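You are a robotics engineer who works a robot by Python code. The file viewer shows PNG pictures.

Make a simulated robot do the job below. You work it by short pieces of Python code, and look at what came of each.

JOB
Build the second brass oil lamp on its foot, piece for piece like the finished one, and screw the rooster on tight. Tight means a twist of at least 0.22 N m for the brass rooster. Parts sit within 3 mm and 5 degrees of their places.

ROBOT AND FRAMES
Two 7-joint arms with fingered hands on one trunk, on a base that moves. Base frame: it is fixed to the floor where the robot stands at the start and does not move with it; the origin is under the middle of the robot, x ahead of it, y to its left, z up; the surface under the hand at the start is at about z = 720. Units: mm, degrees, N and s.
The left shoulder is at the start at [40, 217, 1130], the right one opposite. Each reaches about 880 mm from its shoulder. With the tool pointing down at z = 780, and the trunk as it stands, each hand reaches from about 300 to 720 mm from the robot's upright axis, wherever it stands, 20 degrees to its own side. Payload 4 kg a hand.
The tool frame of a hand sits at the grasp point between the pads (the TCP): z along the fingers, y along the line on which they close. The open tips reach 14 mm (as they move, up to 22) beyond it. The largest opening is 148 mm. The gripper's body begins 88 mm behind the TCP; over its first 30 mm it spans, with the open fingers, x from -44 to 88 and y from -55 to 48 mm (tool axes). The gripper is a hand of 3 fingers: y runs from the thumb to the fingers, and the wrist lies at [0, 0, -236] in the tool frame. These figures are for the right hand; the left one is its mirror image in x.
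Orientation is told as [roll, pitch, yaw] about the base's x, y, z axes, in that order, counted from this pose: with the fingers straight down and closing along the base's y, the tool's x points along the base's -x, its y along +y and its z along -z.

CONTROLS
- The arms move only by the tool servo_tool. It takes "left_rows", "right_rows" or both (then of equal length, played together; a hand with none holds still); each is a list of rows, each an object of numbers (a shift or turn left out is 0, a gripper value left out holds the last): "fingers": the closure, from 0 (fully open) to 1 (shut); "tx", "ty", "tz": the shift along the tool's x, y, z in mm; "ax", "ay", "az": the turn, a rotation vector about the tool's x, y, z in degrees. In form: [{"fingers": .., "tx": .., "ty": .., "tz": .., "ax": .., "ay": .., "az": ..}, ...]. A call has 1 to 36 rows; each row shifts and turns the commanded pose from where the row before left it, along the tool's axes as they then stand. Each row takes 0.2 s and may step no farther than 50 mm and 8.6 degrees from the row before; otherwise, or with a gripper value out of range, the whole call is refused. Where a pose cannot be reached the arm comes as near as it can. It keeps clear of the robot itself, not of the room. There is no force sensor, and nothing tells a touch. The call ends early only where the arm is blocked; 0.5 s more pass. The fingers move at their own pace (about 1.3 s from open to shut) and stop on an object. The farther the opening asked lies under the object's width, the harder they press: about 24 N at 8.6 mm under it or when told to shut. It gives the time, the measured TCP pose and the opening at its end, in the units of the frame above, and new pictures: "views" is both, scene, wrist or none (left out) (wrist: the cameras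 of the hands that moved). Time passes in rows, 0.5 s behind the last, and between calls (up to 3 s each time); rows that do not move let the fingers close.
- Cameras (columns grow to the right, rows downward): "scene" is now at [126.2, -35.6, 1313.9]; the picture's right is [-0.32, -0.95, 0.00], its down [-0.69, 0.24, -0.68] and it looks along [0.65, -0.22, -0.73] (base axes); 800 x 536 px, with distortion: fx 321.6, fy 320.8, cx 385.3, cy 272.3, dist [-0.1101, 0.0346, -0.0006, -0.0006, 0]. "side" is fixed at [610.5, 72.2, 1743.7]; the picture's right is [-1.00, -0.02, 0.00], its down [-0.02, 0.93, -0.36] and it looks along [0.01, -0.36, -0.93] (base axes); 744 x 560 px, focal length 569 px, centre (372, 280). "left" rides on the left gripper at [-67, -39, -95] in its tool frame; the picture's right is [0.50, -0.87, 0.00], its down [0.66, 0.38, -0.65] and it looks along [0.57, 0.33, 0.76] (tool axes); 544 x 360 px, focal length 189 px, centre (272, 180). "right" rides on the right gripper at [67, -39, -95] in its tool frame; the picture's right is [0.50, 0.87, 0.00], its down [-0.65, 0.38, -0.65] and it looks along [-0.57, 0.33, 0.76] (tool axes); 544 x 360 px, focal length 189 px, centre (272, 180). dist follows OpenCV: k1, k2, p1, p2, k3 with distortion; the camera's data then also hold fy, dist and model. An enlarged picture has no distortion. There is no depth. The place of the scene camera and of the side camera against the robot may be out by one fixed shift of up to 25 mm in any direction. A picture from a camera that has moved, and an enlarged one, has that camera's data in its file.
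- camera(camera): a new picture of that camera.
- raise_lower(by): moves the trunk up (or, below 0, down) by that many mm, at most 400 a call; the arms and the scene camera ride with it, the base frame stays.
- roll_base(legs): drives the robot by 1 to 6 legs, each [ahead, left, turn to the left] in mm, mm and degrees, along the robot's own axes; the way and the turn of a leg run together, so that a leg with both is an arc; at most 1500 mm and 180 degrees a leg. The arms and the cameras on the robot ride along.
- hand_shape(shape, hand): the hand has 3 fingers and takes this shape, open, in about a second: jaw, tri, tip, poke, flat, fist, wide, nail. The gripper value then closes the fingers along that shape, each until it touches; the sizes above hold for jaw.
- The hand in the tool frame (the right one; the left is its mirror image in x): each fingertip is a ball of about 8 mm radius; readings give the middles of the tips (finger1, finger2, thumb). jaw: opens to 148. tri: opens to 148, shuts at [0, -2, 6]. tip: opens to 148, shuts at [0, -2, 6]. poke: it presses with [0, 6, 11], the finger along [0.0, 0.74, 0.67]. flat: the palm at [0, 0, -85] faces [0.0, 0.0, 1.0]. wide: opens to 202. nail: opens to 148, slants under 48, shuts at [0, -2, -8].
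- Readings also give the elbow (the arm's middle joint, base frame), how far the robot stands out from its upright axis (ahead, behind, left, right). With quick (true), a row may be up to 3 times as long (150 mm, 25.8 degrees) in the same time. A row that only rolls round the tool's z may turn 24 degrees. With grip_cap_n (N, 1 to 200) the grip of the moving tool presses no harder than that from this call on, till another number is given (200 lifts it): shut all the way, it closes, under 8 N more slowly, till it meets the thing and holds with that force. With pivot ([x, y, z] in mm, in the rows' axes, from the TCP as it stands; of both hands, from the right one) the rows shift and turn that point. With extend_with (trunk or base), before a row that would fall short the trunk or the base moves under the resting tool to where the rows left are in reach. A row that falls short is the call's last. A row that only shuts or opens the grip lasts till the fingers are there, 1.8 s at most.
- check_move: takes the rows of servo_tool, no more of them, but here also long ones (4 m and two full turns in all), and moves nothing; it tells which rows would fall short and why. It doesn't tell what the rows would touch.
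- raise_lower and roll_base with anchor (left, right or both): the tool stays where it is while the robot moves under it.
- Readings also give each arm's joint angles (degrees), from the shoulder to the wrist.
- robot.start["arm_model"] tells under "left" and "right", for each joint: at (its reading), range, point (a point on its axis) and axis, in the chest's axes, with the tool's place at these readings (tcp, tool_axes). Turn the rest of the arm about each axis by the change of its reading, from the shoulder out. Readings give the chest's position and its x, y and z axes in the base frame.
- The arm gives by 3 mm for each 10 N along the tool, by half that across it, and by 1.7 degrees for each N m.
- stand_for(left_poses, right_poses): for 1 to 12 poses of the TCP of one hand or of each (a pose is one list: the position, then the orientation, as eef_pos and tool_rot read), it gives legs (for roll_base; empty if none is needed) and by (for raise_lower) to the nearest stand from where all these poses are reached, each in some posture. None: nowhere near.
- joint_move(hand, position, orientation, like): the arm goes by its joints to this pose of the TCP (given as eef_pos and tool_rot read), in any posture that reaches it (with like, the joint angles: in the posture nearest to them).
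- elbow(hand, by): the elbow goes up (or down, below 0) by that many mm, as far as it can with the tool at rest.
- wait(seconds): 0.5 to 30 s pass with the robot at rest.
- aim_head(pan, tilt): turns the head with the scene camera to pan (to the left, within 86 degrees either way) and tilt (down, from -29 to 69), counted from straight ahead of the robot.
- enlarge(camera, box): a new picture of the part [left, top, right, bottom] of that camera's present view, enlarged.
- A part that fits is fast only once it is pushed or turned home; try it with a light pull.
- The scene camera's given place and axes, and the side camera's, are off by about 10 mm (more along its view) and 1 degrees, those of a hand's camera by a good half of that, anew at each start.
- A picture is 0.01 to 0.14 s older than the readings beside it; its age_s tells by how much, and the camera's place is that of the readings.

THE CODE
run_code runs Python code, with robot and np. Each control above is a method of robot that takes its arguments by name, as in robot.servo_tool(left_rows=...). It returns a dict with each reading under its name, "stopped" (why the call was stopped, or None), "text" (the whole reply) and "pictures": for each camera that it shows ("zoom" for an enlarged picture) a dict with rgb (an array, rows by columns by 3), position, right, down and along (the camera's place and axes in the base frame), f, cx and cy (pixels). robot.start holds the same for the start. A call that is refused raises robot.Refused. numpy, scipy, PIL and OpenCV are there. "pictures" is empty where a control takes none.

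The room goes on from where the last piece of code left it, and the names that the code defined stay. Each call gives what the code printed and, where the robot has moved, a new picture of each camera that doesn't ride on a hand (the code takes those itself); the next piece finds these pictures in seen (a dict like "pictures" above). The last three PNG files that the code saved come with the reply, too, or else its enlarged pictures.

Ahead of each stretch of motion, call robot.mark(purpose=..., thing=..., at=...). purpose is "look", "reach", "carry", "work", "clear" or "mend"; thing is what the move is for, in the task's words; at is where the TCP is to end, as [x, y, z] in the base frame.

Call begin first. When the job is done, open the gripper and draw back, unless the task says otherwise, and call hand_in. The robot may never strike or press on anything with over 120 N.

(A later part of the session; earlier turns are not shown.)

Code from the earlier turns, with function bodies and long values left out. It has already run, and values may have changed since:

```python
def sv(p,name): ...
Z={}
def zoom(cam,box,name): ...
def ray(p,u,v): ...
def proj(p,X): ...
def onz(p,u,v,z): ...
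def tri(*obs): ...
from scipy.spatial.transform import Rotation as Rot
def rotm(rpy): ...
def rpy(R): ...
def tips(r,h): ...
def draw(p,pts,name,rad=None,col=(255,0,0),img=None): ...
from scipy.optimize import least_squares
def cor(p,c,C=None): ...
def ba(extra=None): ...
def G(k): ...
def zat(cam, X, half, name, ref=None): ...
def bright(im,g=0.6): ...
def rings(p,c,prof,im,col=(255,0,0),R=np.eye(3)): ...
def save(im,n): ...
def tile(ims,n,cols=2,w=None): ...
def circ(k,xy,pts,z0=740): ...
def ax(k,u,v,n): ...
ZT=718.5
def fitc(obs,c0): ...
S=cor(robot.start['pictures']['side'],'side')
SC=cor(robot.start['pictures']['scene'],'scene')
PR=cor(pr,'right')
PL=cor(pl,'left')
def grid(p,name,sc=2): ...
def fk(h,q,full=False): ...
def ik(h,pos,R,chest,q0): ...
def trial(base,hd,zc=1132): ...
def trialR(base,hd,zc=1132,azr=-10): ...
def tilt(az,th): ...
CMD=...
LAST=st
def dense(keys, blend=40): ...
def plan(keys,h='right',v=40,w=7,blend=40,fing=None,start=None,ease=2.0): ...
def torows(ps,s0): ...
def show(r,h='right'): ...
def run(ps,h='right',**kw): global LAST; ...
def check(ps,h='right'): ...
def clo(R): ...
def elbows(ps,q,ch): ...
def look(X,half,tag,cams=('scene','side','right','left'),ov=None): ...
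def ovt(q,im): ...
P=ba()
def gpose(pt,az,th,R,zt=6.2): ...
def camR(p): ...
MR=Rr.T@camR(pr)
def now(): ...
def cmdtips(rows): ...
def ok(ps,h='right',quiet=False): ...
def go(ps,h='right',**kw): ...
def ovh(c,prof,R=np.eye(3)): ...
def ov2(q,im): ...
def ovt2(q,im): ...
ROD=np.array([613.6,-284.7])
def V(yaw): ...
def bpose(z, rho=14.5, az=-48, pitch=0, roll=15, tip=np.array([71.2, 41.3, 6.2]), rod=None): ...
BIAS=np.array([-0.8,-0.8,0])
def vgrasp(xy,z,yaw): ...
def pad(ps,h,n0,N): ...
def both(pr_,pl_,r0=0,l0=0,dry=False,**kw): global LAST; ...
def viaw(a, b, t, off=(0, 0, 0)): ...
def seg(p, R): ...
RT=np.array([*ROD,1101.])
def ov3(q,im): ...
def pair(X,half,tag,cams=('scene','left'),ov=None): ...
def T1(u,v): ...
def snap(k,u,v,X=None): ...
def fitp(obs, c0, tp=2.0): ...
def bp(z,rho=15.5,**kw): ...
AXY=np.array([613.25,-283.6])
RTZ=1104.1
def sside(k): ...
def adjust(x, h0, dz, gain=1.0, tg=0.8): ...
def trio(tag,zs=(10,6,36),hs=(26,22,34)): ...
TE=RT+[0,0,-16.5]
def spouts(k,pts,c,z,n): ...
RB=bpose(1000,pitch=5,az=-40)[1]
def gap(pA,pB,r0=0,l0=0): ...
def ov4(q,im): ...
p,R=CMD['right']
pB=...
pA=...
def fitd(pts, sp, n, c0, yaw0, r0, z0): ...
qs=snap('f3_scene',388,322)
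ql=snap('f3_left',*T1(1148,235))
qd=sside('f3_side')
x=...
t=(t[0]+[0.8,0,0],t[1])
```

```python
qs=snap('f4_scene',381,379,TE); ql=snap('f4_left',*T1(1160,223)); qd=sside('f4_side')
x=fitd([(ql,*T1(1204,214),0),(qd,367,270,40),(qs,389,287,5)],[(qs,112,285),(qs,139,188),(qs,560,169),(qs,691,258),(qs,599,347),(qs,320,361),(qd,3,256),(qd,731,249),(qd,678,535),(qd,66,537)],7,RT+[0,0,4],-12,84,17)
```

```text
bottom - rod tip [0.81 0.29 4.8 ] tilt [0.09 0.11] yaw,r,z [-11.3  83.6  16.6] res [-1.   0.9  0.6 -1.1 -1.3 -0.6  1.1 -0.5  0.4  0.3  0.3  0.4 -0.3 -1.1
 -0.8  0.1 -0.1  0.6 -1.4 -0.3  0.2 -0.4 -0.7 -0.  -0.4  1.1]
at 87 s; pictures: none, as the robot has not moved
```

```python
p,R=CMD['right']
r=go(plan([(p+[-0.4,-0.2,-3],R),(p+[-0.4,-0.2,-12],R),(p+[-0.3,0,-54],R)],v=[2.5,3.5,10],ease=1,blend=0))
pair(RT+[0,0,-40],65,'f5')
```

```text
t 90.2 stopped None pos [ 610.2 -286.1 1089.6] err [-1.8 -1.1  1. ] roterr [0.2  0.03 0.16] open 15.5
  tips [[11.9, 6.1, 5.3], [-14.8, 8.6, 6.0], [0.0, -15.7, 6.2]] q [120.7, 29.7, -116.1, 60.1, -102.3, 112.8, 68.3] elbow [332.0, -373.7, 1286.7] chest [4.1, -1.8, 1131.3]
at 90 s; pictures: scene, side, t1.png
```

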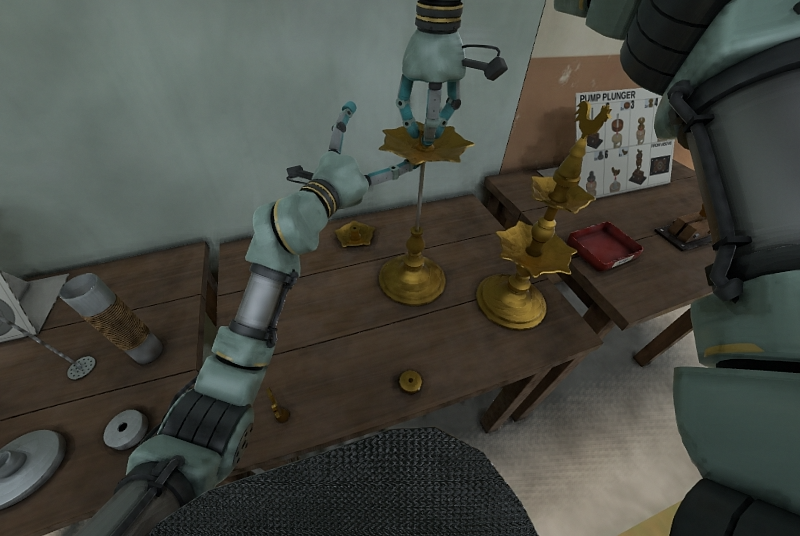

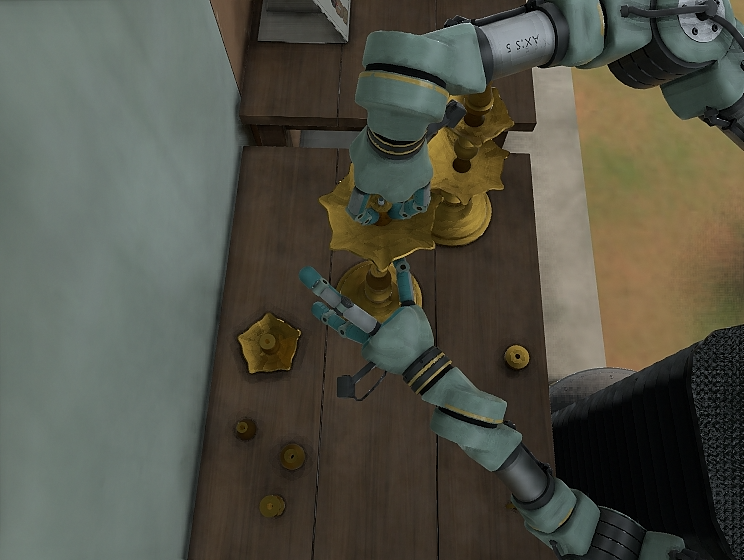

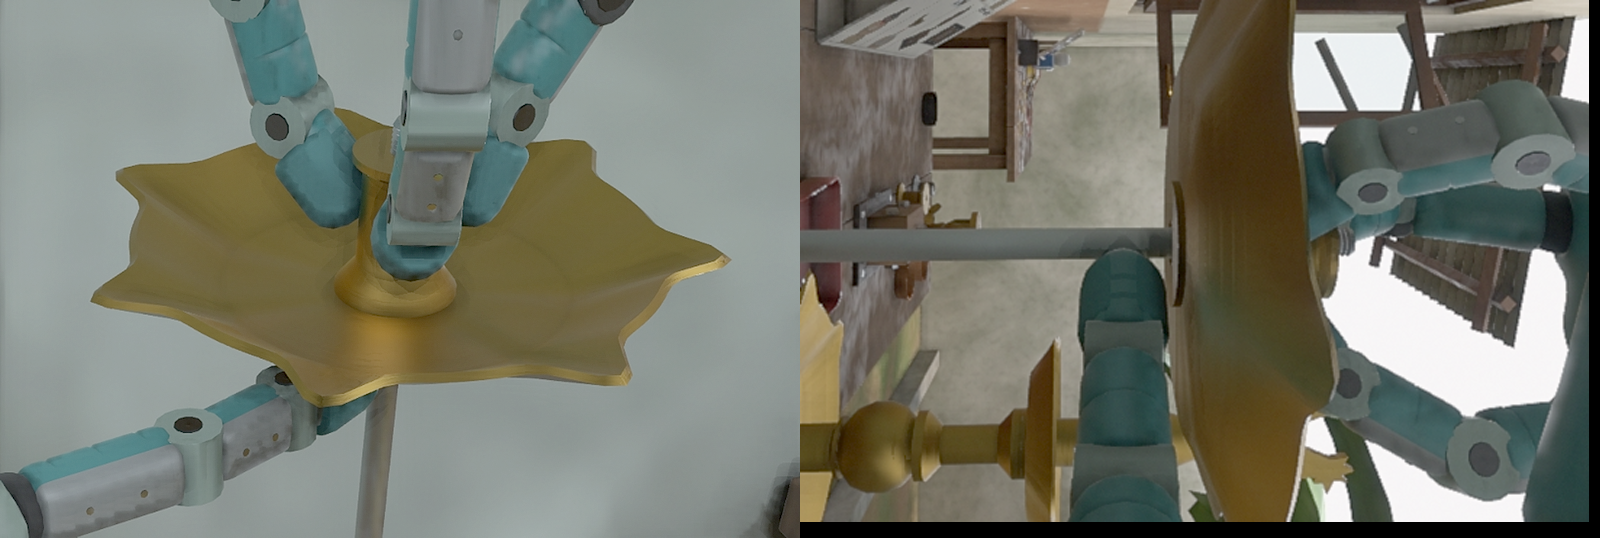

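```python
K2=dict(roll=32,pitch=1)
robot.mark(purpose='carry',thing='large dish',at=bp(887,rho=14.5,**K2)[0].round(0).tolist())
p,R=CMD['right']
pA=[(p,R,clo(29)),(p,R,None)]+plan([(p+[0,0,48],V(10))],v=14)
pB=plan([bp(960,rho=14,roll=32,pitch=0),bp(888,rho=14,**K2),bp(886,rho=22,**K2),bp(878,rho=28,**K2),bp(861,rho=29,**K2),bp(858,rho=60,**K2),bp(865,rho=120,**K2)],h='left',v=[20,18,4,4,5,14,25],ease=2.5,blend=[0,0,4,3,3,4,10,0])
r=both(pA,pB,l0=3)
Q=look([*ROD,870],70,'f6',cams=('scene','left'))
b=onz(G('nb'),325,205,ZT); print('neighbour cylinder',b.round(0),circ('nb',b,[(165,103),(235,92),(200,77),(200,122)],900))
b=onz(G('nb'),202,240,ZT); print('sieve',b.round(0),circ('nb',b,[(5,122),(6,122)],950))
```

```text
26 rows: every row is in reach
t 97.0 stopped None pos [ 610.1 -285.8 1137.5] err [-1.9 -0.8  0.9] roterr [0.2  0.03 0.1 ] open 43.0
  tips [[25.3, 15.8, 6.3], [-26.2, 15.7, 5.9], [-0.1, -28.7, 5.9]] q [123.1, 22.8, -121.6, 43.9, -100.7, 125.0, 51.7] elbow [340.0, -331.7, 1307.5] chest [4.2, -0.3, 1132.3]
t 97.0 stopped None pos [ 628.9 -110.3  864.3] err [-1.5  1.5 -2.5] roterr [ 0.22 -0.34 -0.08] open 147.5
  tips [[-71.1, 41.5, 5.9], [70.8, 40.8, 6.2], [-0.4, -82.5, 6.1]] q [32.3, 6.9, -42.6, 83.2, -133.5, 17.3, 3.5] elbow [255.5, 239.7, 833.7] chest [4.2, -0.3, 1132.3]
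neighbour cylinder [609. 328. 718.] (array([928. ,  31.9]), array([-1.9, -2.6,  2.1,  2.5]))
sieve [606. 459. 718.] (array([949. ,   1.8]), array([-0.,  0.]))
at 97 s; pictures: scene, side, t1.png
```

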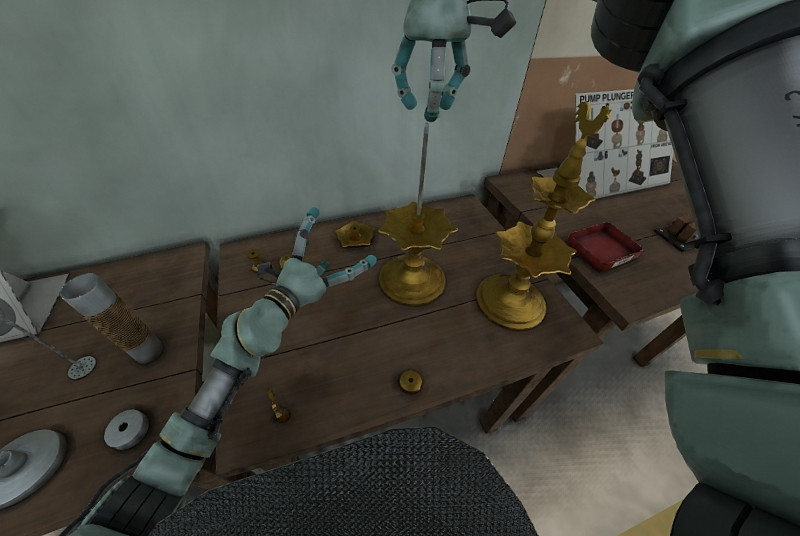

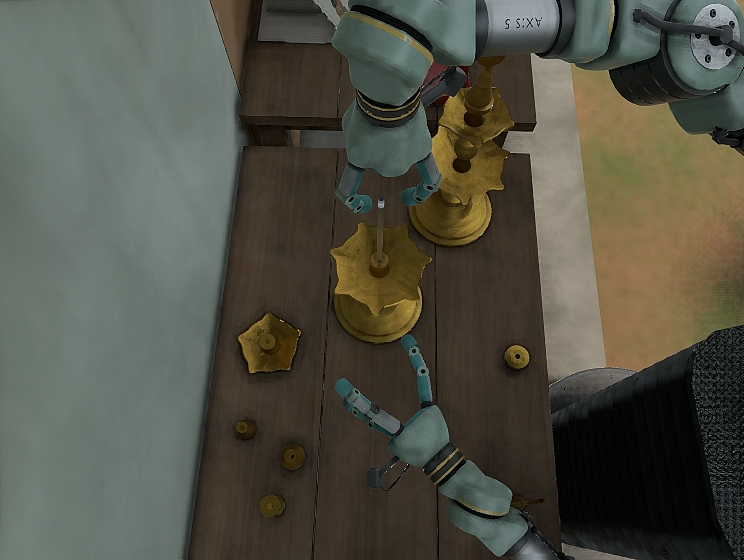

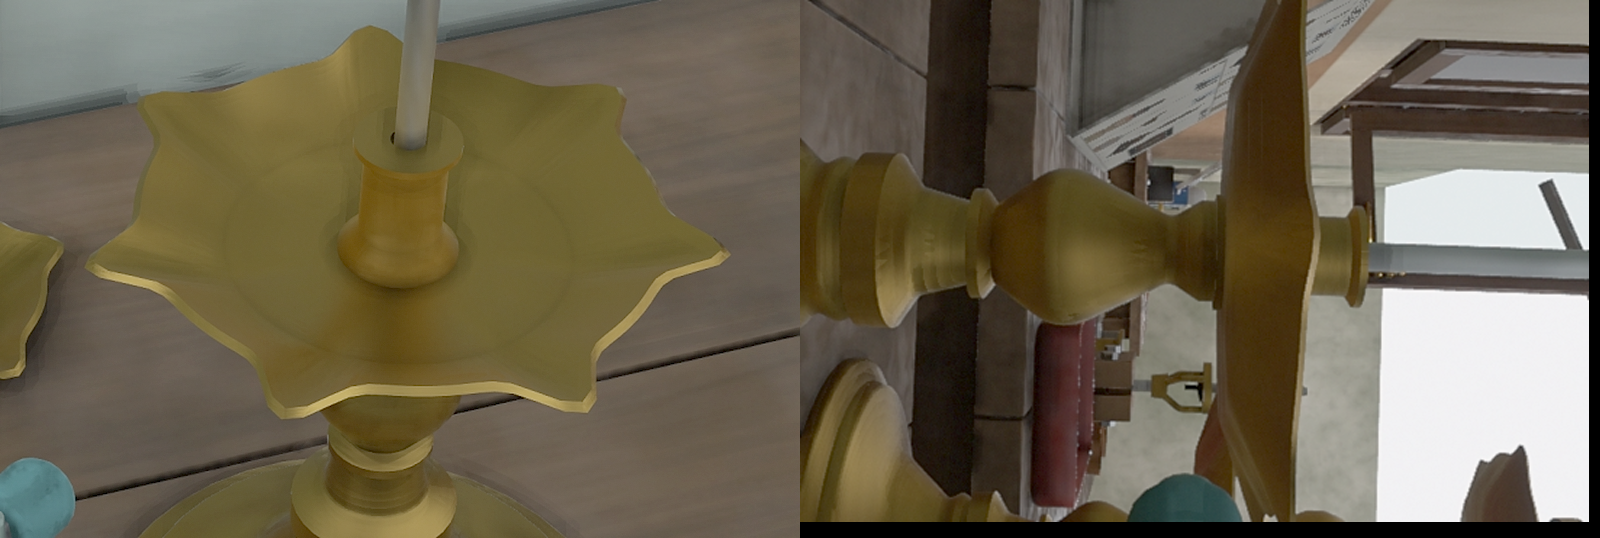

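```python
def line(q,u,v):
    o,d=ray(q,u,v); h=d[:2]/np.linalg.norm(d[:2]); n=np.array([-h[1],h[0]]); c=n@o[:2]
    if c<0: n,c=-n,-c
    t=(-(o[:2]@h))/np.linalg.norm(d[:2]); return 'normal az %.0f support %.0f z there %.0f'%(np.degrees(np.arctan2(n[1],n[0])),c,o[2]+t*d[2])
for uv in [(370,55),(420,70),(470,90),(520,107)]: print('right0',uv,line(PR,*uv))
for uv in [(318,176),(328,215),(340,260),(353,300)]: print('left0',uv,line(PL,*uv))
for uv in [(292,172),(287,190),(260,272),(243,305),(450,110),(470,160),(500,235),(520,310)]: print('raw2',uv,line(G('raw2'),*uv))
for uv in [(556,412),(620,382),(690,348),(565,545),(640,556)]: print('side',uv,line(S,*uv))
q=zat('side',[385,90,760],60,'g1'); im=bright(q['rgb']); q=zat('scene',[385,90,750],60,'g2'); tile([bright(q['rgb']),bright(Z['p_roo']['rgb'])],'t1.png')
```

```text
right0 (370, 55) normal az 13 support 234 z there 352
right0 (420, 70) normal az 14 support 226 z there 627
right0 (470, 90) normal az 14 support 228 z there 779
right0 (520, 107) normal az 14 support 227 z there 864
left0 (318, 176) normal az 82 support 157 z there 397
left0 (328, 215) normal az 81 support 163 z there 633
left0 (340, 260) normal az 81 support 167 z there 812
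left0 (353, 300) normal az 81 support 163 z there 923
raw2 (292, 172) normal az 33 support 238 z there 572
raw2 (287, 190) normal az 34 support 233 z there 626
raw2 (260, 272) normal az 35 support 221 z there 815
raw2 (243, 305) normal az 34 support 228 z there 874
raw2 (450, 110) normal az -95 support 161 z there 261
raw2 (470, 160) normal az -93 support 169 z there 467
raw2 (500, 235) normal az -92 support 176 z there 644
raw2 (520, 310) normal az -93 support 172 z there 749
side (556, 412) normal az -65 support 209 z there 40
side (620, 382) normal az -65 support 207 z there 494
side (690, 348) normal az -65 support 207 z there 786
side (565, 545) normal az 79 support 179 z there -174
side (640, 556) normal az 80 support 167 z there 334
at 97 s; pictures: t1.png
```

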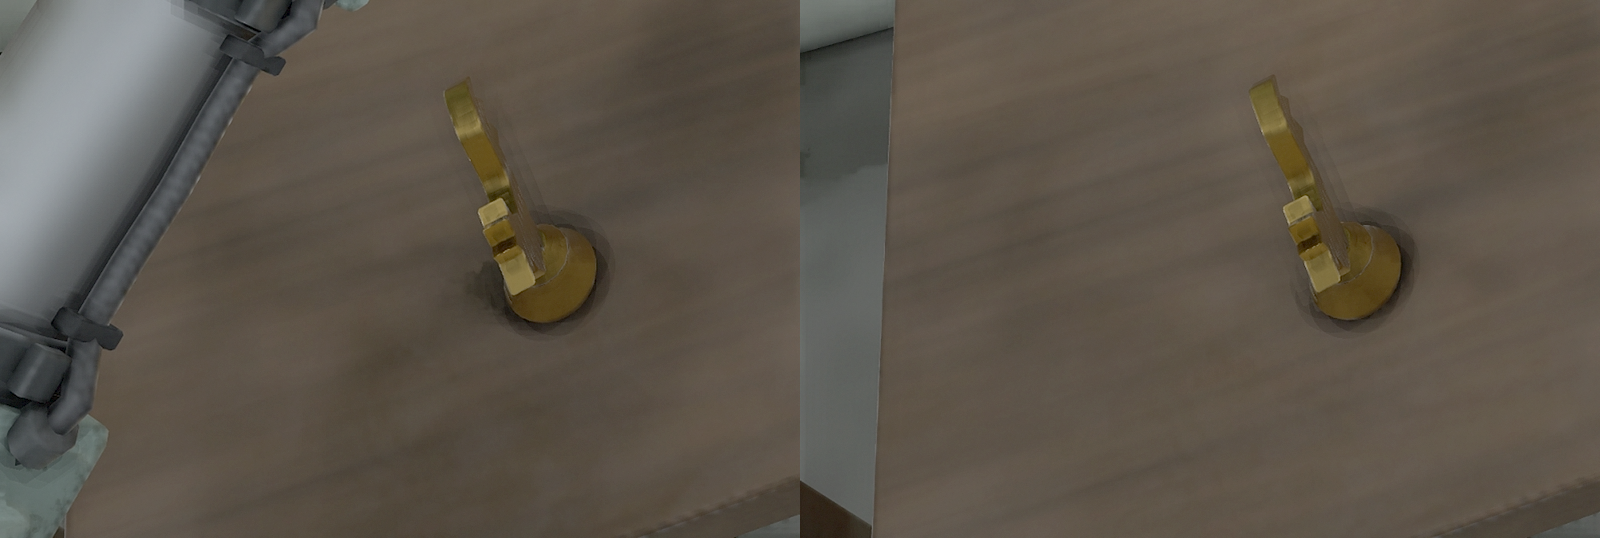

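```python
for uv in [(481,420),(490,433),(513,422),(633,358),(642,366)]: print(uv,onz(SC,*uv,0).round(0))
def lean(az,th,yaw): return Rot.from_rotvec(np.radians(th)*np.array([np.sin(np.radians(az)),-np.cos(np.radians(az)),0])).as_matrix()@V(yaw)
print(lean(0,10,0)[:,2])
def trial2(base,hd,zc,listR,listL=()):
    ch=(np.array([base[0]+4.4,base[1],zc]),hd); print(base,hd,zc)
    for h,L in (('right',listR),('left',listL)):
        q=np.array(LAST[h+'_joint angles'])
        for n,p,R in L:
            q,e,pts=ik(h,p,R,ch,q); print('  ',h[0],n,round(e,1),q.round(0),'elbow',pts[3].round(0))
LL=[('wait',np.array([600,150,1050.]),RB),('m',*bp(1040,rho=120,az=-56)),('catch',*bp(1045,az=-56)),('low',*bp(925,az=-56,pitch=8))]
trial2((52,60),4,1132,[('m',[700,-100,950],lean(10,8,10)),('ball',[752,-3,743],lean(12,13,10)),('m',[680,-150,1000],lean(10,13,10)),('rod',[*ROD,1140],lean(12,13,10)),('in',[*ROD,1085],lean(12,13,10))],LL)
far=[('m',[720,-100,950],V(10)),('spool',[778,73,773],V(10)),('rod',[*ROD,1170],V(10)),('in',[*ROD,1025],V(10)),('small',[807,-194,750],V(10)),('m',[520,-180,950],V(20)),('disc',[366,-179,734],V(30)),('m',[620,-150,950],V(20)),('cone',[837,-47,735],V(10)),('m',[520,0,950],V(10)),('roo',[385,90,775],V(0)),('rodroo',[*ROD,1165],V(0))]
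trial2((25,150),40,1132,far)
trial2((30,130),45,1090,far)
```

```text
(481, 420) [ 402. -550.    0.]
(490, 433) [ 345. -558.    0.]
(513, 422) [ 349. -667.    0.]
(633, 358) [  387. -1377.     0.]
(642, 366) [  340. -1385.     0.]
[ 0.17364818  0.         -0.98480775]
(52, 60) 4 1132
   r m 0.0 [ 103.   28. -107.   70. -108.   93.   96.] elbow [ 446. -275. 1201.]
   r ball 0.0 [  79.    7. -104.   38. -110.   71.   98.] elbow [ 466. -143. 1055.]
   r m 0.0 [ 110.   38. -107.   81. -109.   93.   98.] elbow [ 410. -335. 1228.]
   r rod 0.0 [ 132.   51. -113.   80. -108.  113.   73.] elbow [ 319. -407. 1288.]
   r in 0.0 [ 126.   55. -112.   87. -109.  106.   80.] elbow [ 319. -423. 1259.]
   l wait 0.0 [  38.   31.  -31.  127. -156.   58.   18.] elbow [284. 471. 896.]
   l m 0.0 [  51.   -1.  -46.   93. -152.   42.    8.] elbow [377. 269. 919.]
   l catch 0.0 [  57.  -16.  -47.   72. -153.   34.    6.] elbow [384. 177. 958.]
   l low 0.0 [  52.  -15.  -53.   64. -147.   28.    2.] elbow [369. 182. 930.]
(25, 150) 40 1132
   r m 0.0 [ 128.   84. -123.   79. -127.  118.   74.] elbow [ 474. -229. 1157.]
   r spool 0.0 [  84.   56. -107.   56. -104.   83.   94.] elbow [ 553.  -67. 1098.]
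   r rod 71.2 [ 152.   62. -144.    5. -161.  159.  -19.] elbow [ 480. -162. 1287.]
   r in 95.2 [ 136.   72. -142.    5. -142.  149.  -13.] elbow [ 498. -184. 1210.]
   r small 10.9 [ 67.  61. -91.  11. -97.  88.  42.] elbow [ 535. -104. 1049.]
   r m 0.0 [  70.  121.  -70.  121. -113.  105.   78.] elbow [ 291. -340. 1196.]
   r disc 0.0 [  95.  135. -132.  138. -146.   80.   88.] elbow [ 186. -356. 1090.]
   r m 0.0 [ 101.  102.  -88.  102. -137.  130.   63.] elbow [ 394. -301. 1121.]
   r cone 13.5 [  69.   48.  -81.   11. -112.   88.   56.] elbow [ 550.  -23. 1041.]
   r m 0.0 [  81.   93.  -69.  131. -124.  122.  117.] elbow [ 441. -264. 1139.]
   r roo 37.2 [  22.   60.  -42.  141. -161.  128.  149.] elbow [ 467. -166.  955.]
   r rodroo 0.0 [  28.  121.  -24.   65. -122.  139.   41.] elbow [ 353. -276. 1301.]
(30, 130) 45 1090
   r m 0.0 [ 132.   90. -113.   82. -146.  139.   63.] elbow [ 491. -235. 1098.]
   r spool 0.0 [  84.   65.  -97.   66. -115.   93.   97.] elbow [ 564.  -98. 1067.]
   r rod 0.0 [ 23. 135. -40.  61. -97. 129.  29.] elbow [ 350. -241. 1324.]
   r in 0.0 [  45.  127.  -54.   84. -101.  111.   54.] elbow [ 336. -306. 1243.]
   r small 0.0 [  55.   75.  -61.   33. -120.   96.   51.] elbow [ 533. -166. 1032.]
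   r m 0.0 [  70.  128.  -64.  122. -111.  112.   76.] elbow [ 295. -344. 1171.]
   r disc 14.6 [  91.  144. -123.  141. -139.   84.   82.] elbow [ 181. -362. 1068.]
   r m 0.0 [  81.  109.  -66.  105. -131.  131.   65.] elbow [ 402. -310. 1115.]
   r cone 0.0 [  65.   60.  -64.   30. -130.   98.   62.] elbow [ 563.  -77. 1015.]
   r m 0.0 [  76.   96.  -55.  133. -122.  132.  116.] elbow [ 464. -263. 1109.]
   r roo 60.5 [  23.   59.  -30.  141. -161.  143.  143.] elbow [ 500. -139.  911.]
   r rodroo 0.0 [  31.  128.  -27.   62. -125.  148.   33.] elbow [ 361. -270. 1283.]
at 97 s; pictures: none, as the robot has not moved
```

```python
Rz=lambda a: Rot.from_euler('z',a,degrees=True).as_matrix()
pw=Rz(-4)@(np.array([600,150,1060.])-[52,60,0]); Rw=Rz(-4)@RB
robot.mark(purpose='clear',thing='large dish',at=pw.round(0).tolist())
pB=plan([(np.array([615,-85,960.]),bpose(900,az=-47,roll=26,pitch=3)[1]),(pw,Rw)],h='left',v=[32,40],blend=[0,40,0])
r=go(pB,'left')
def roll(leg):
    global LAST
    b0=np.array(LAST['robot x, y, heading']); r=robot.roll_base(legs=[leg]); b1=np.array(r['robot x, y, heading']); LAST=r
    D=Rz(b1[2]-b0[2]); print(r['stopped'],b0,b1)
    for h in CMD:
        CMD[h]=[D@(CMD[h][0]-[*b0[:2],0])+[*b1[:2],0],D@CMD[h][1]]; show(r,h)
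    return r
robot.mark(purpose='reach',thing='ball-shaped stem piece',at=[751,-4,743])
r=roll([54,58,4])
```

```text
t 99.5 stopped None pos [ 551.4   53.2 1059.5] err [-1.5  1.6 -0.5] roterr [ 0.26 -0.07  0.23] open 147.5
  tips [[-71.1, 41.5, 5.9], [70.8, 40.8, 6.2], [-0.4, -82.5, 6.1]] q [37.5, 29.0, -26.6, 128.5, -156.3, 62.8, 13.2] elbow [261.1, 378.6, 884.5] chest [3.2, -0.7, 1131.8]
None [-0.2  1.1  0.2] [53.2 59.5  4.2]
t 101.5 stopped None pos [ 682.7 -180.8 1139.8] err [-1.1  2.4  3.2] roterr [0.1  0.02 0.1 ] open 42.9
  tips [[25.3, 15.8, 6.3], [-26.2, 15.7, 5.9], [-0.1, -28.7, 5.9]] q [123.5, 23.3, -121.4, 44.9, -100.7, 124.8, 52.3] elbow [410.4, -253.6, 1308.3] chest [59.0, 62.4, 1132.4]
t 101.5 stopped None pos [ 599.   153.7 1059.3] err [-2.5  5.3 -0.7] roterr [ 0.14 -0.21  0.08] open 147.5
  tips [[-71.1, 41.5, 5.9], [70.8, 40.8, 6.2], [-0.4, -82.5, 6.1]] q [37.5, 29.0, -26.7, 129.0, -156.5, 63.0, 13.2] elbow [287.9, 462.0, 887.8] chest [59.0, 62.4, 1132.4]
at 101 s; pictures: scene, side
```

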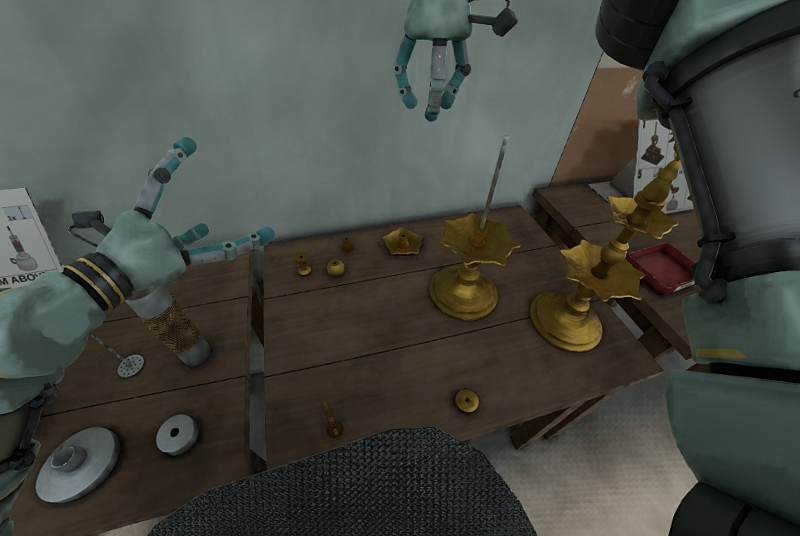

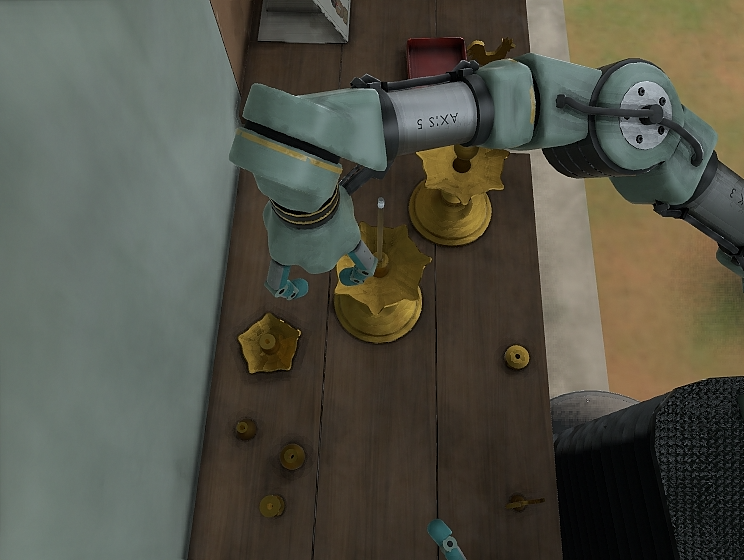

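```python
for h in CMD: CMD[h][0]=CMD[h][0]+[0,3.4,0]
CMD['right'][0]=CMD['right'][0]+[0,0,1]
RL=lean(12,13,10); bc=np.array([*P['ball'][:2],736.8]); gp=(bc-6.1*RL[:,2]+BIAS,RL)
ps=plan([(np.array([715,-70,960.]),lean(12,8,11)),(gp[0]-90*RL[:,2]+[0,0,0],RL),(gp[0]-36*RL[:,2],RL)],v=[42,40,22],blend=[0,60,30,0],fing=clo(33.5))
r=go(ps)
def ov4(q,im): rings(q,[*bc[:2],718.5],[(18,21),(36,11),(36,4.5)],im,(0,120,255)); draw(q,tips(LAST,'right'),None,8,img=im)
Q=look(bc+[0,0,18],50,'h1',cams=('scene','side','right'),ov=ov4)
```

```text
t 105.6 stopped None pos [738.7  -5.9 777.5] err [-3.4 -0.  -0.3] roterr [0.12 0.11 0.18] open 50.8
  tips [[28.9, 16.3, 5.8], [-28.9, 16.9, 5.7], [-0.1, -33.6, 6.0]] q [84.4, 13.5, -105.8, 53.9, -112.3, 72.8, 107.0] elbow [469.6, -186.4, 1085.5] chest [59.0, 62.4, 1132.4]
at 106 s; pictures: scene, side, t1.png
```

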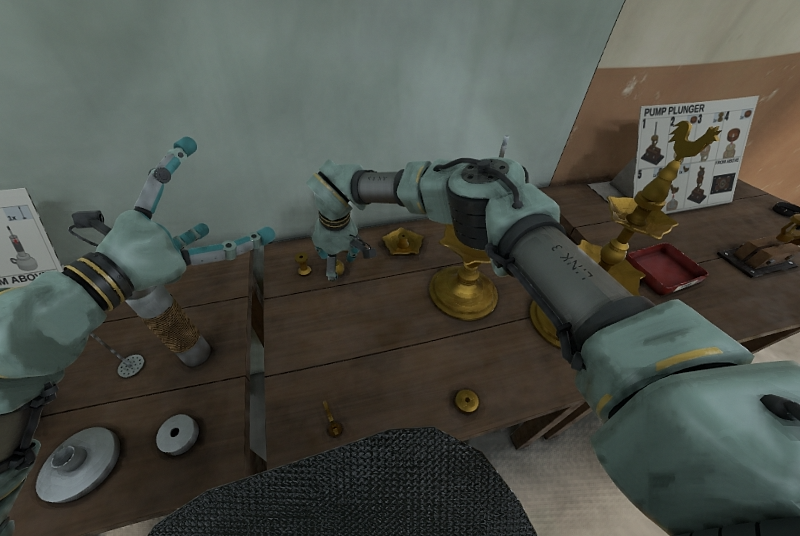

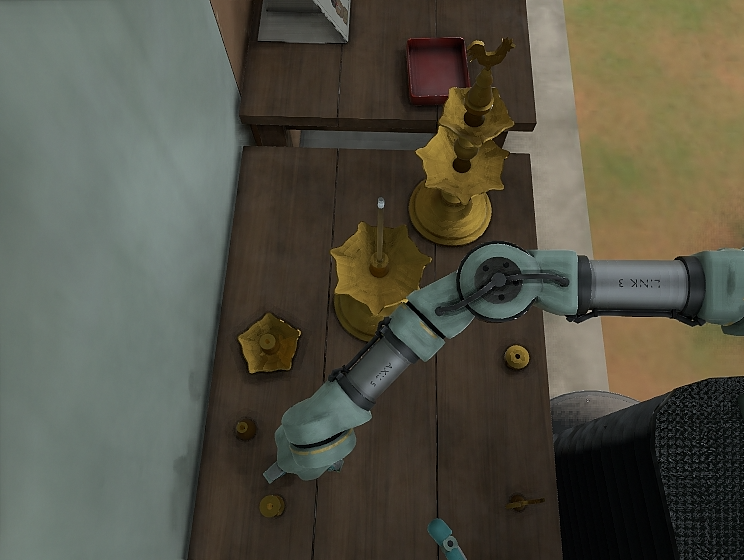

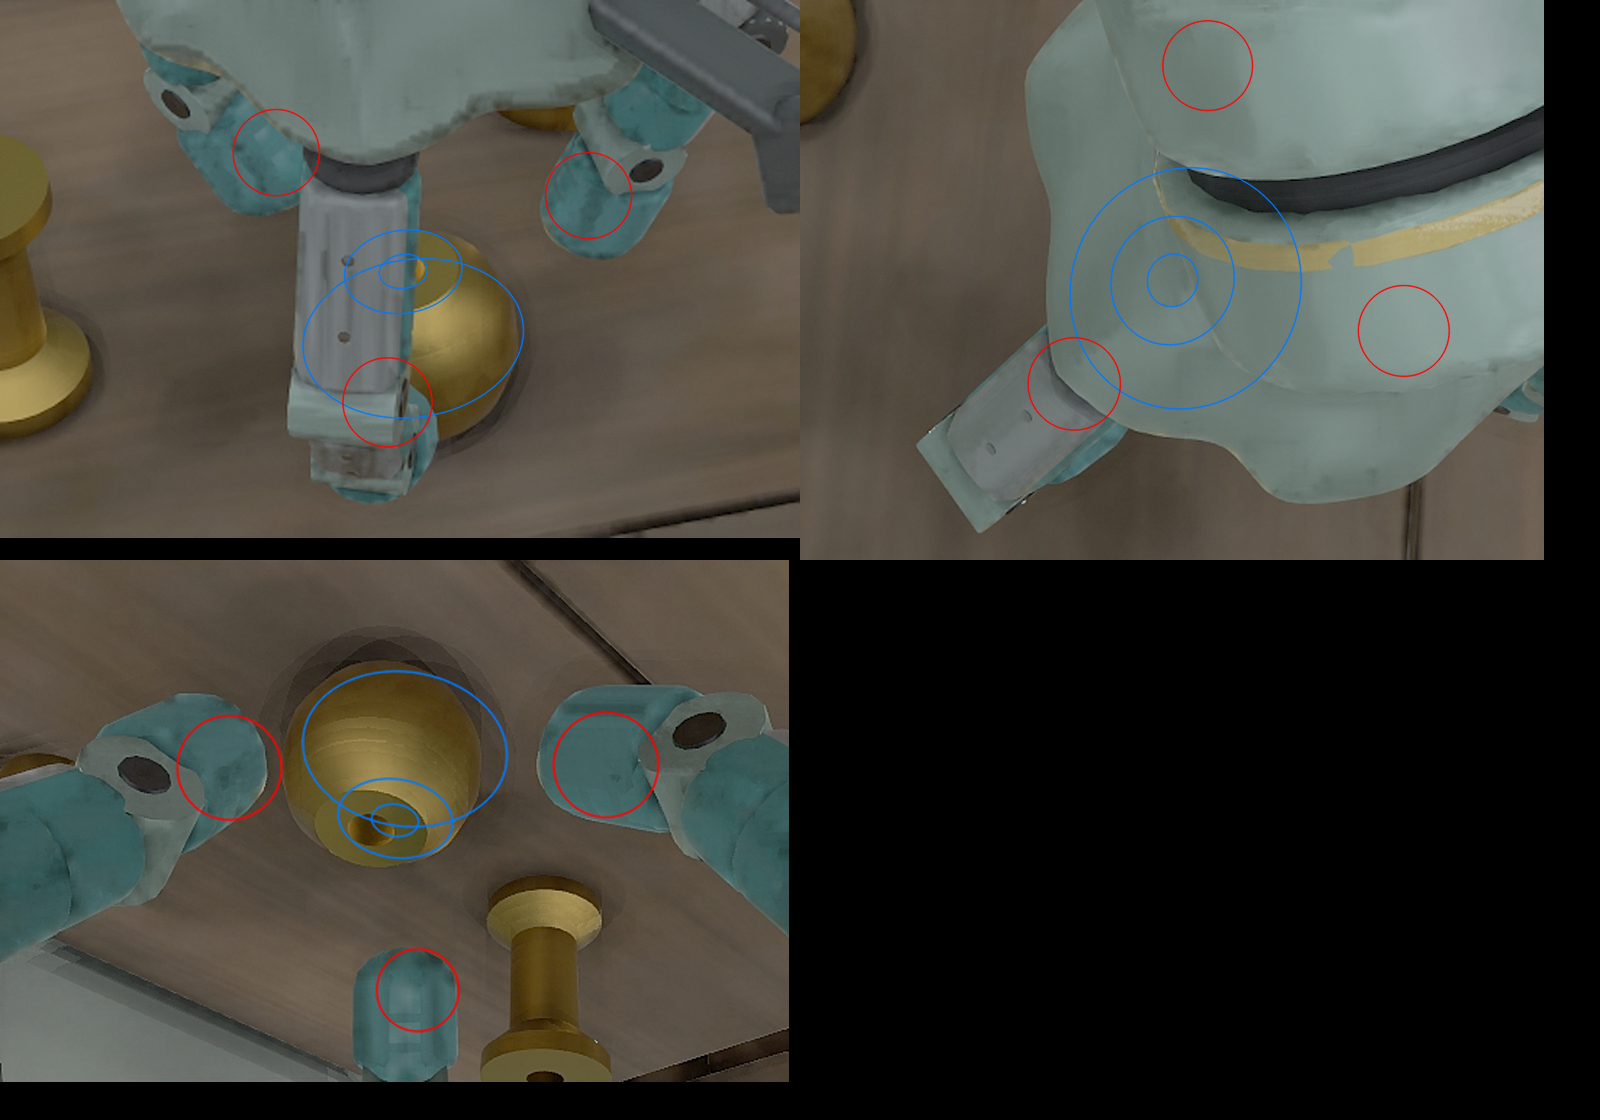

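```python
def toolcam(k):
    p=dict(Z[k]); p['position']=np.array([67.,-39,-95])+TCOR; p['right'],p['down'],p['along']=MR.T; return p
TCOR=np.zeros(3)
def cc(t):
    t=np.array(t)[:,:2]; return np.linalg.solve(2*(t[1:]-t[0]),(t[1:]**2).sum(1)-(t[0]**2).sum())
held=[('a12_right',379/1.45,308/1.45,749.4-748.5,[[15.3,8.1,5.6],[-16.2,9.1,5.7],[0.1,-19,5.4]]),('c2_right',383/1.45,355/1.45,785-780.6,[[12.1,6.4,5.1],[-15,9.1,5],[0.3,-15.9,4.9]]),('f2_right',377/1.45,319/1.45,758.5-753.6,[[11.9,6.5,4.5],[-15.6,9,5.9],[0,-15.7,6.2]])]
E=[]
for k,u,v,dz,t in held:
    X=onz(toolcam(k),u,v,-dz); E.append(cc(t)-X[:2]); print(k,X.round(1),cc(t).round(1))
TCOR=np.array([*np.mean(E,0),0]); print(TCOR)
def seen_from_hand(k,u,v,ztop,pose=None):
    p,R=CMD['right'] if pose is None else pose; o,d=ray(toolcam(k),u,v); o=p+R@o; d=R@d; return o+d*(ztop-o[2])/d[2]
X=seen_from_hand('h1_right',371/1.45,269/1.45,754.6); print('ball in commanded frame',X.round(1),'aimed at',(bc+BIAS).round(1))
print('spool',seen_from_hand('h1_right',545/1.45,518/1.45,770.5).round(1),P['spool'])
```

```text
a12_right [-0.8 -0.6 -0.9] [-0.7 -0.7]
c2_right [-3.6  0.8 -4.4] [-2.2 -0.3]
f2_right [-3.6  1.2 -4.9] [-2.6 -0. ]
[ 0.78647828 -0.80158756  0.        ]
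ball in commanded frame [759.4  -2.5 754.6] aimed at [751.3  -3.9 736.8]
spool [784.2  72.7 770.5] [777.73118557  73.07446039 770.09035572]
at 106 s; pictures: none, as the robot has not moved
```

```python
gp=(gp[0]+[6.8,1.0,0.7],RL)
ps=plan([(gp[0]-24*RL[:,2],RL),gp],v=[8,10],blend=5); p,R,_=ps[-1]; ps+=[(p,R,None),(p,R,1.0),(p,R,None)]
r=go(ps,grip_cap_n=16)
def ov4(q,im): rings(q,[*bc[:2],718.5],[(18,21),(36,11),(36,4.5)],im,(0,120,255))
Q=look(bc+[0,0,5],45,'h2',cams=('scene','right'),ov=ov4)
```

```text
t 108.9 stopped None pos [755.   -4.3 743.5] err [-1.8 -1.1  0.1] roterr [0.02 0.1  0.16] open 36.6
  tips [[23.0, 13.6, 5.6], [-20.8, 11.5, 5.0], [-0.5, -25.9, 5.7]] q [79.7, 8.0, -104.5, 39.8, -109.9, 70.5, 99.2] elbow [466.1, -150.2, 1057.5] chest [59.1, 62.5, 1132.4]
at 109 s; pictures: scene, side, t1.png
```

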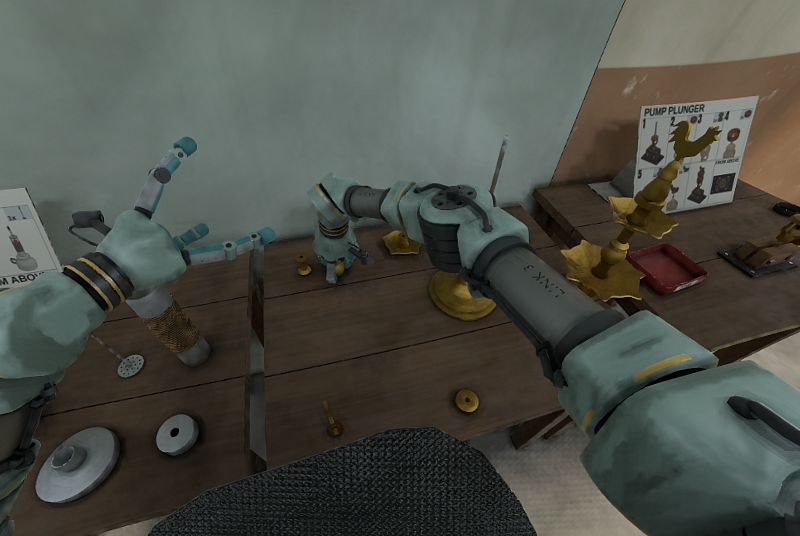

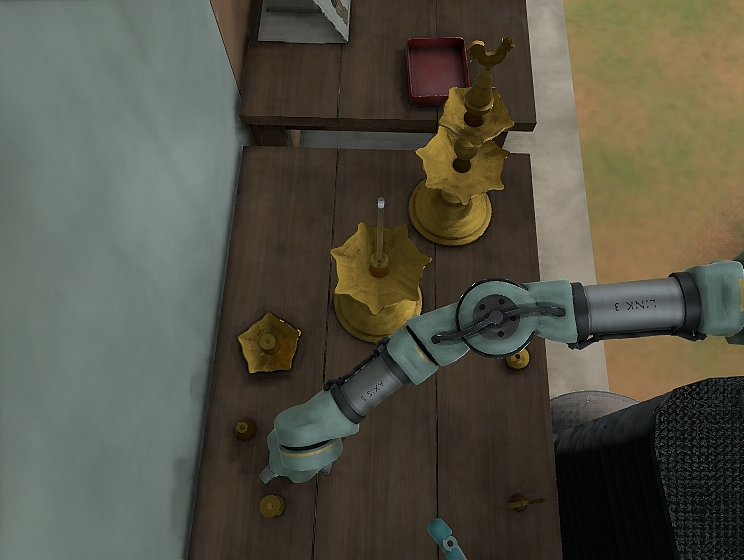

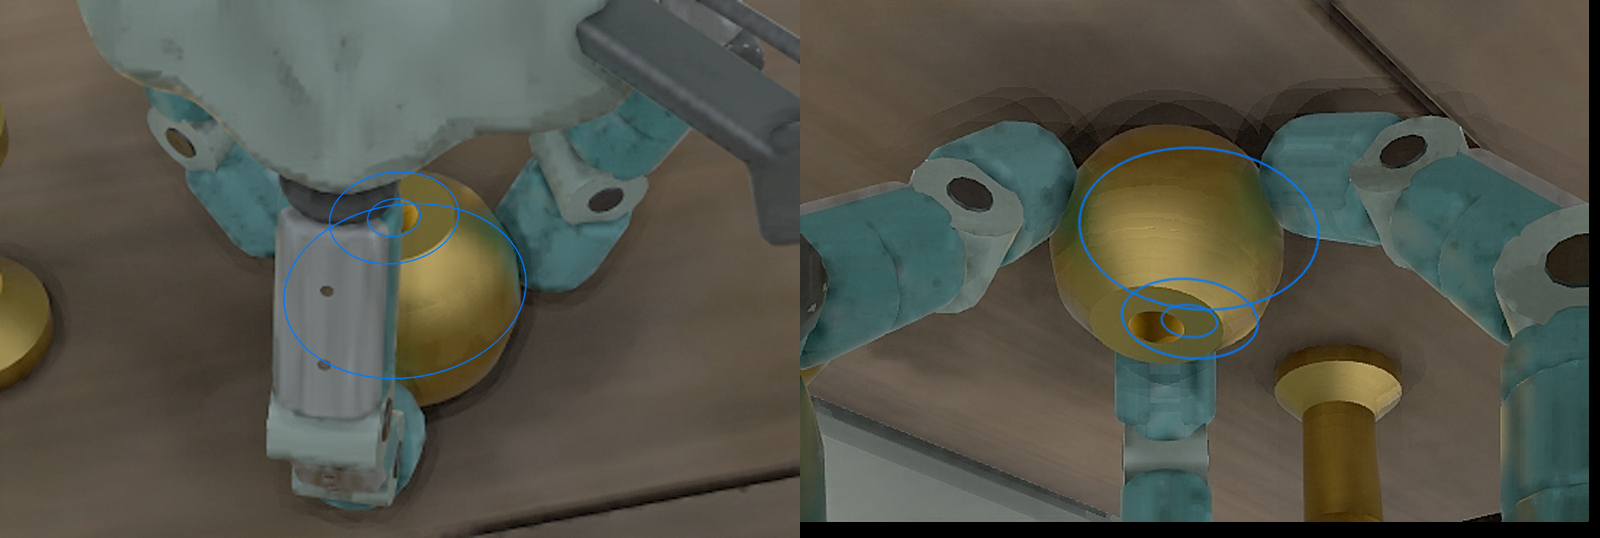

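```python
p,R=CMD['right']; top=np.array([*(ROD+[3,1]),RTZ+12+18])-6.1*RL[:,2]
pA=plan([(p+[-5,-5,55],R),(np.array([700,-110,1000.]),R),(np.array([660,-200,1148.]),R),(top,R)],v=[22,42,40,22],blend=[0,25,60,35,0])
KB=dict(az=-56,roll=30,pitch=0)
pB=plan([(np.array([635,-20,1052.]),bpose(1000,az=-50,roll=24,pitch=2)[1]),bp(1047,rho=70,**KB),bp(1047,rho=25,**KB)],h='left',v=[40,40,16],blend=[0,50,20,0])
l0=len(pA)-6; gap(pA,pB,l0=l0)
robot.mark(purpose='carry',thing='ball-shaped stem piece',at=[615,-284,1087])
r=both(pA,pB,l0=l0)
if r:
    trio('h3',zs=(16,12,25),hs=(34,32,40))
    ims=[]
    for c in ('side','scene'):
        q=zat(c,tips(LAST,'left')[1],45,'h4_'+c); im=bright(q['rgb']); draw(q,tips(LAST,'left'),None,8,img=im); rings(q,RT,[(-54,4)],im,(0,120,255)); ims.append(im)
    tile(ims,'t2.png')
```

```text
[119, 115, 111, 111, 120, 138, 156, 166, 179, 185, 198, 215, 237, 251, 239, 217, 196, 172, 141, 107, 74, 46, 35, 27, 23, 22]
26 rows: every row is in reach
t 115.5 stopped None pos [ 613.4 -286.2 1139.8] err [-1.9 -2.2 -0.2] roterr [0.12 0.11 0.18] open 36.2
  tips [[23.3, 15.4, 5.5], [-21.2, 12.8, 5.4], [-0.1, -25.7, 4.8]] q [133.8, 52.5, -115.3, 82.4, -106.6, 111.5, 74.1] elbow [310.0, -412.7, 1292.0] chest [59.2, 62.2, 1133.8]
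t 115.5 stopped None pos [ 673.1 -207.8 1050.1] err [-1.   0.8 -1.5] roterr [ 0.14 -0.51  0.2 ] open 147.5
  tips [[-71.1, 41.5, 5.9], [70.8, 40.8, 6.2], [-0.4, -82.5, 6.1]] q [51.0, -16.4, -43.6, 75.3, -153.0, 35.4, 13.5] elbow [369.8, 175.6, 930.1] chest [59.2, 62.2, 1133.8]
at 116 s; pictures: scene, side, t1.png, t2.png
```

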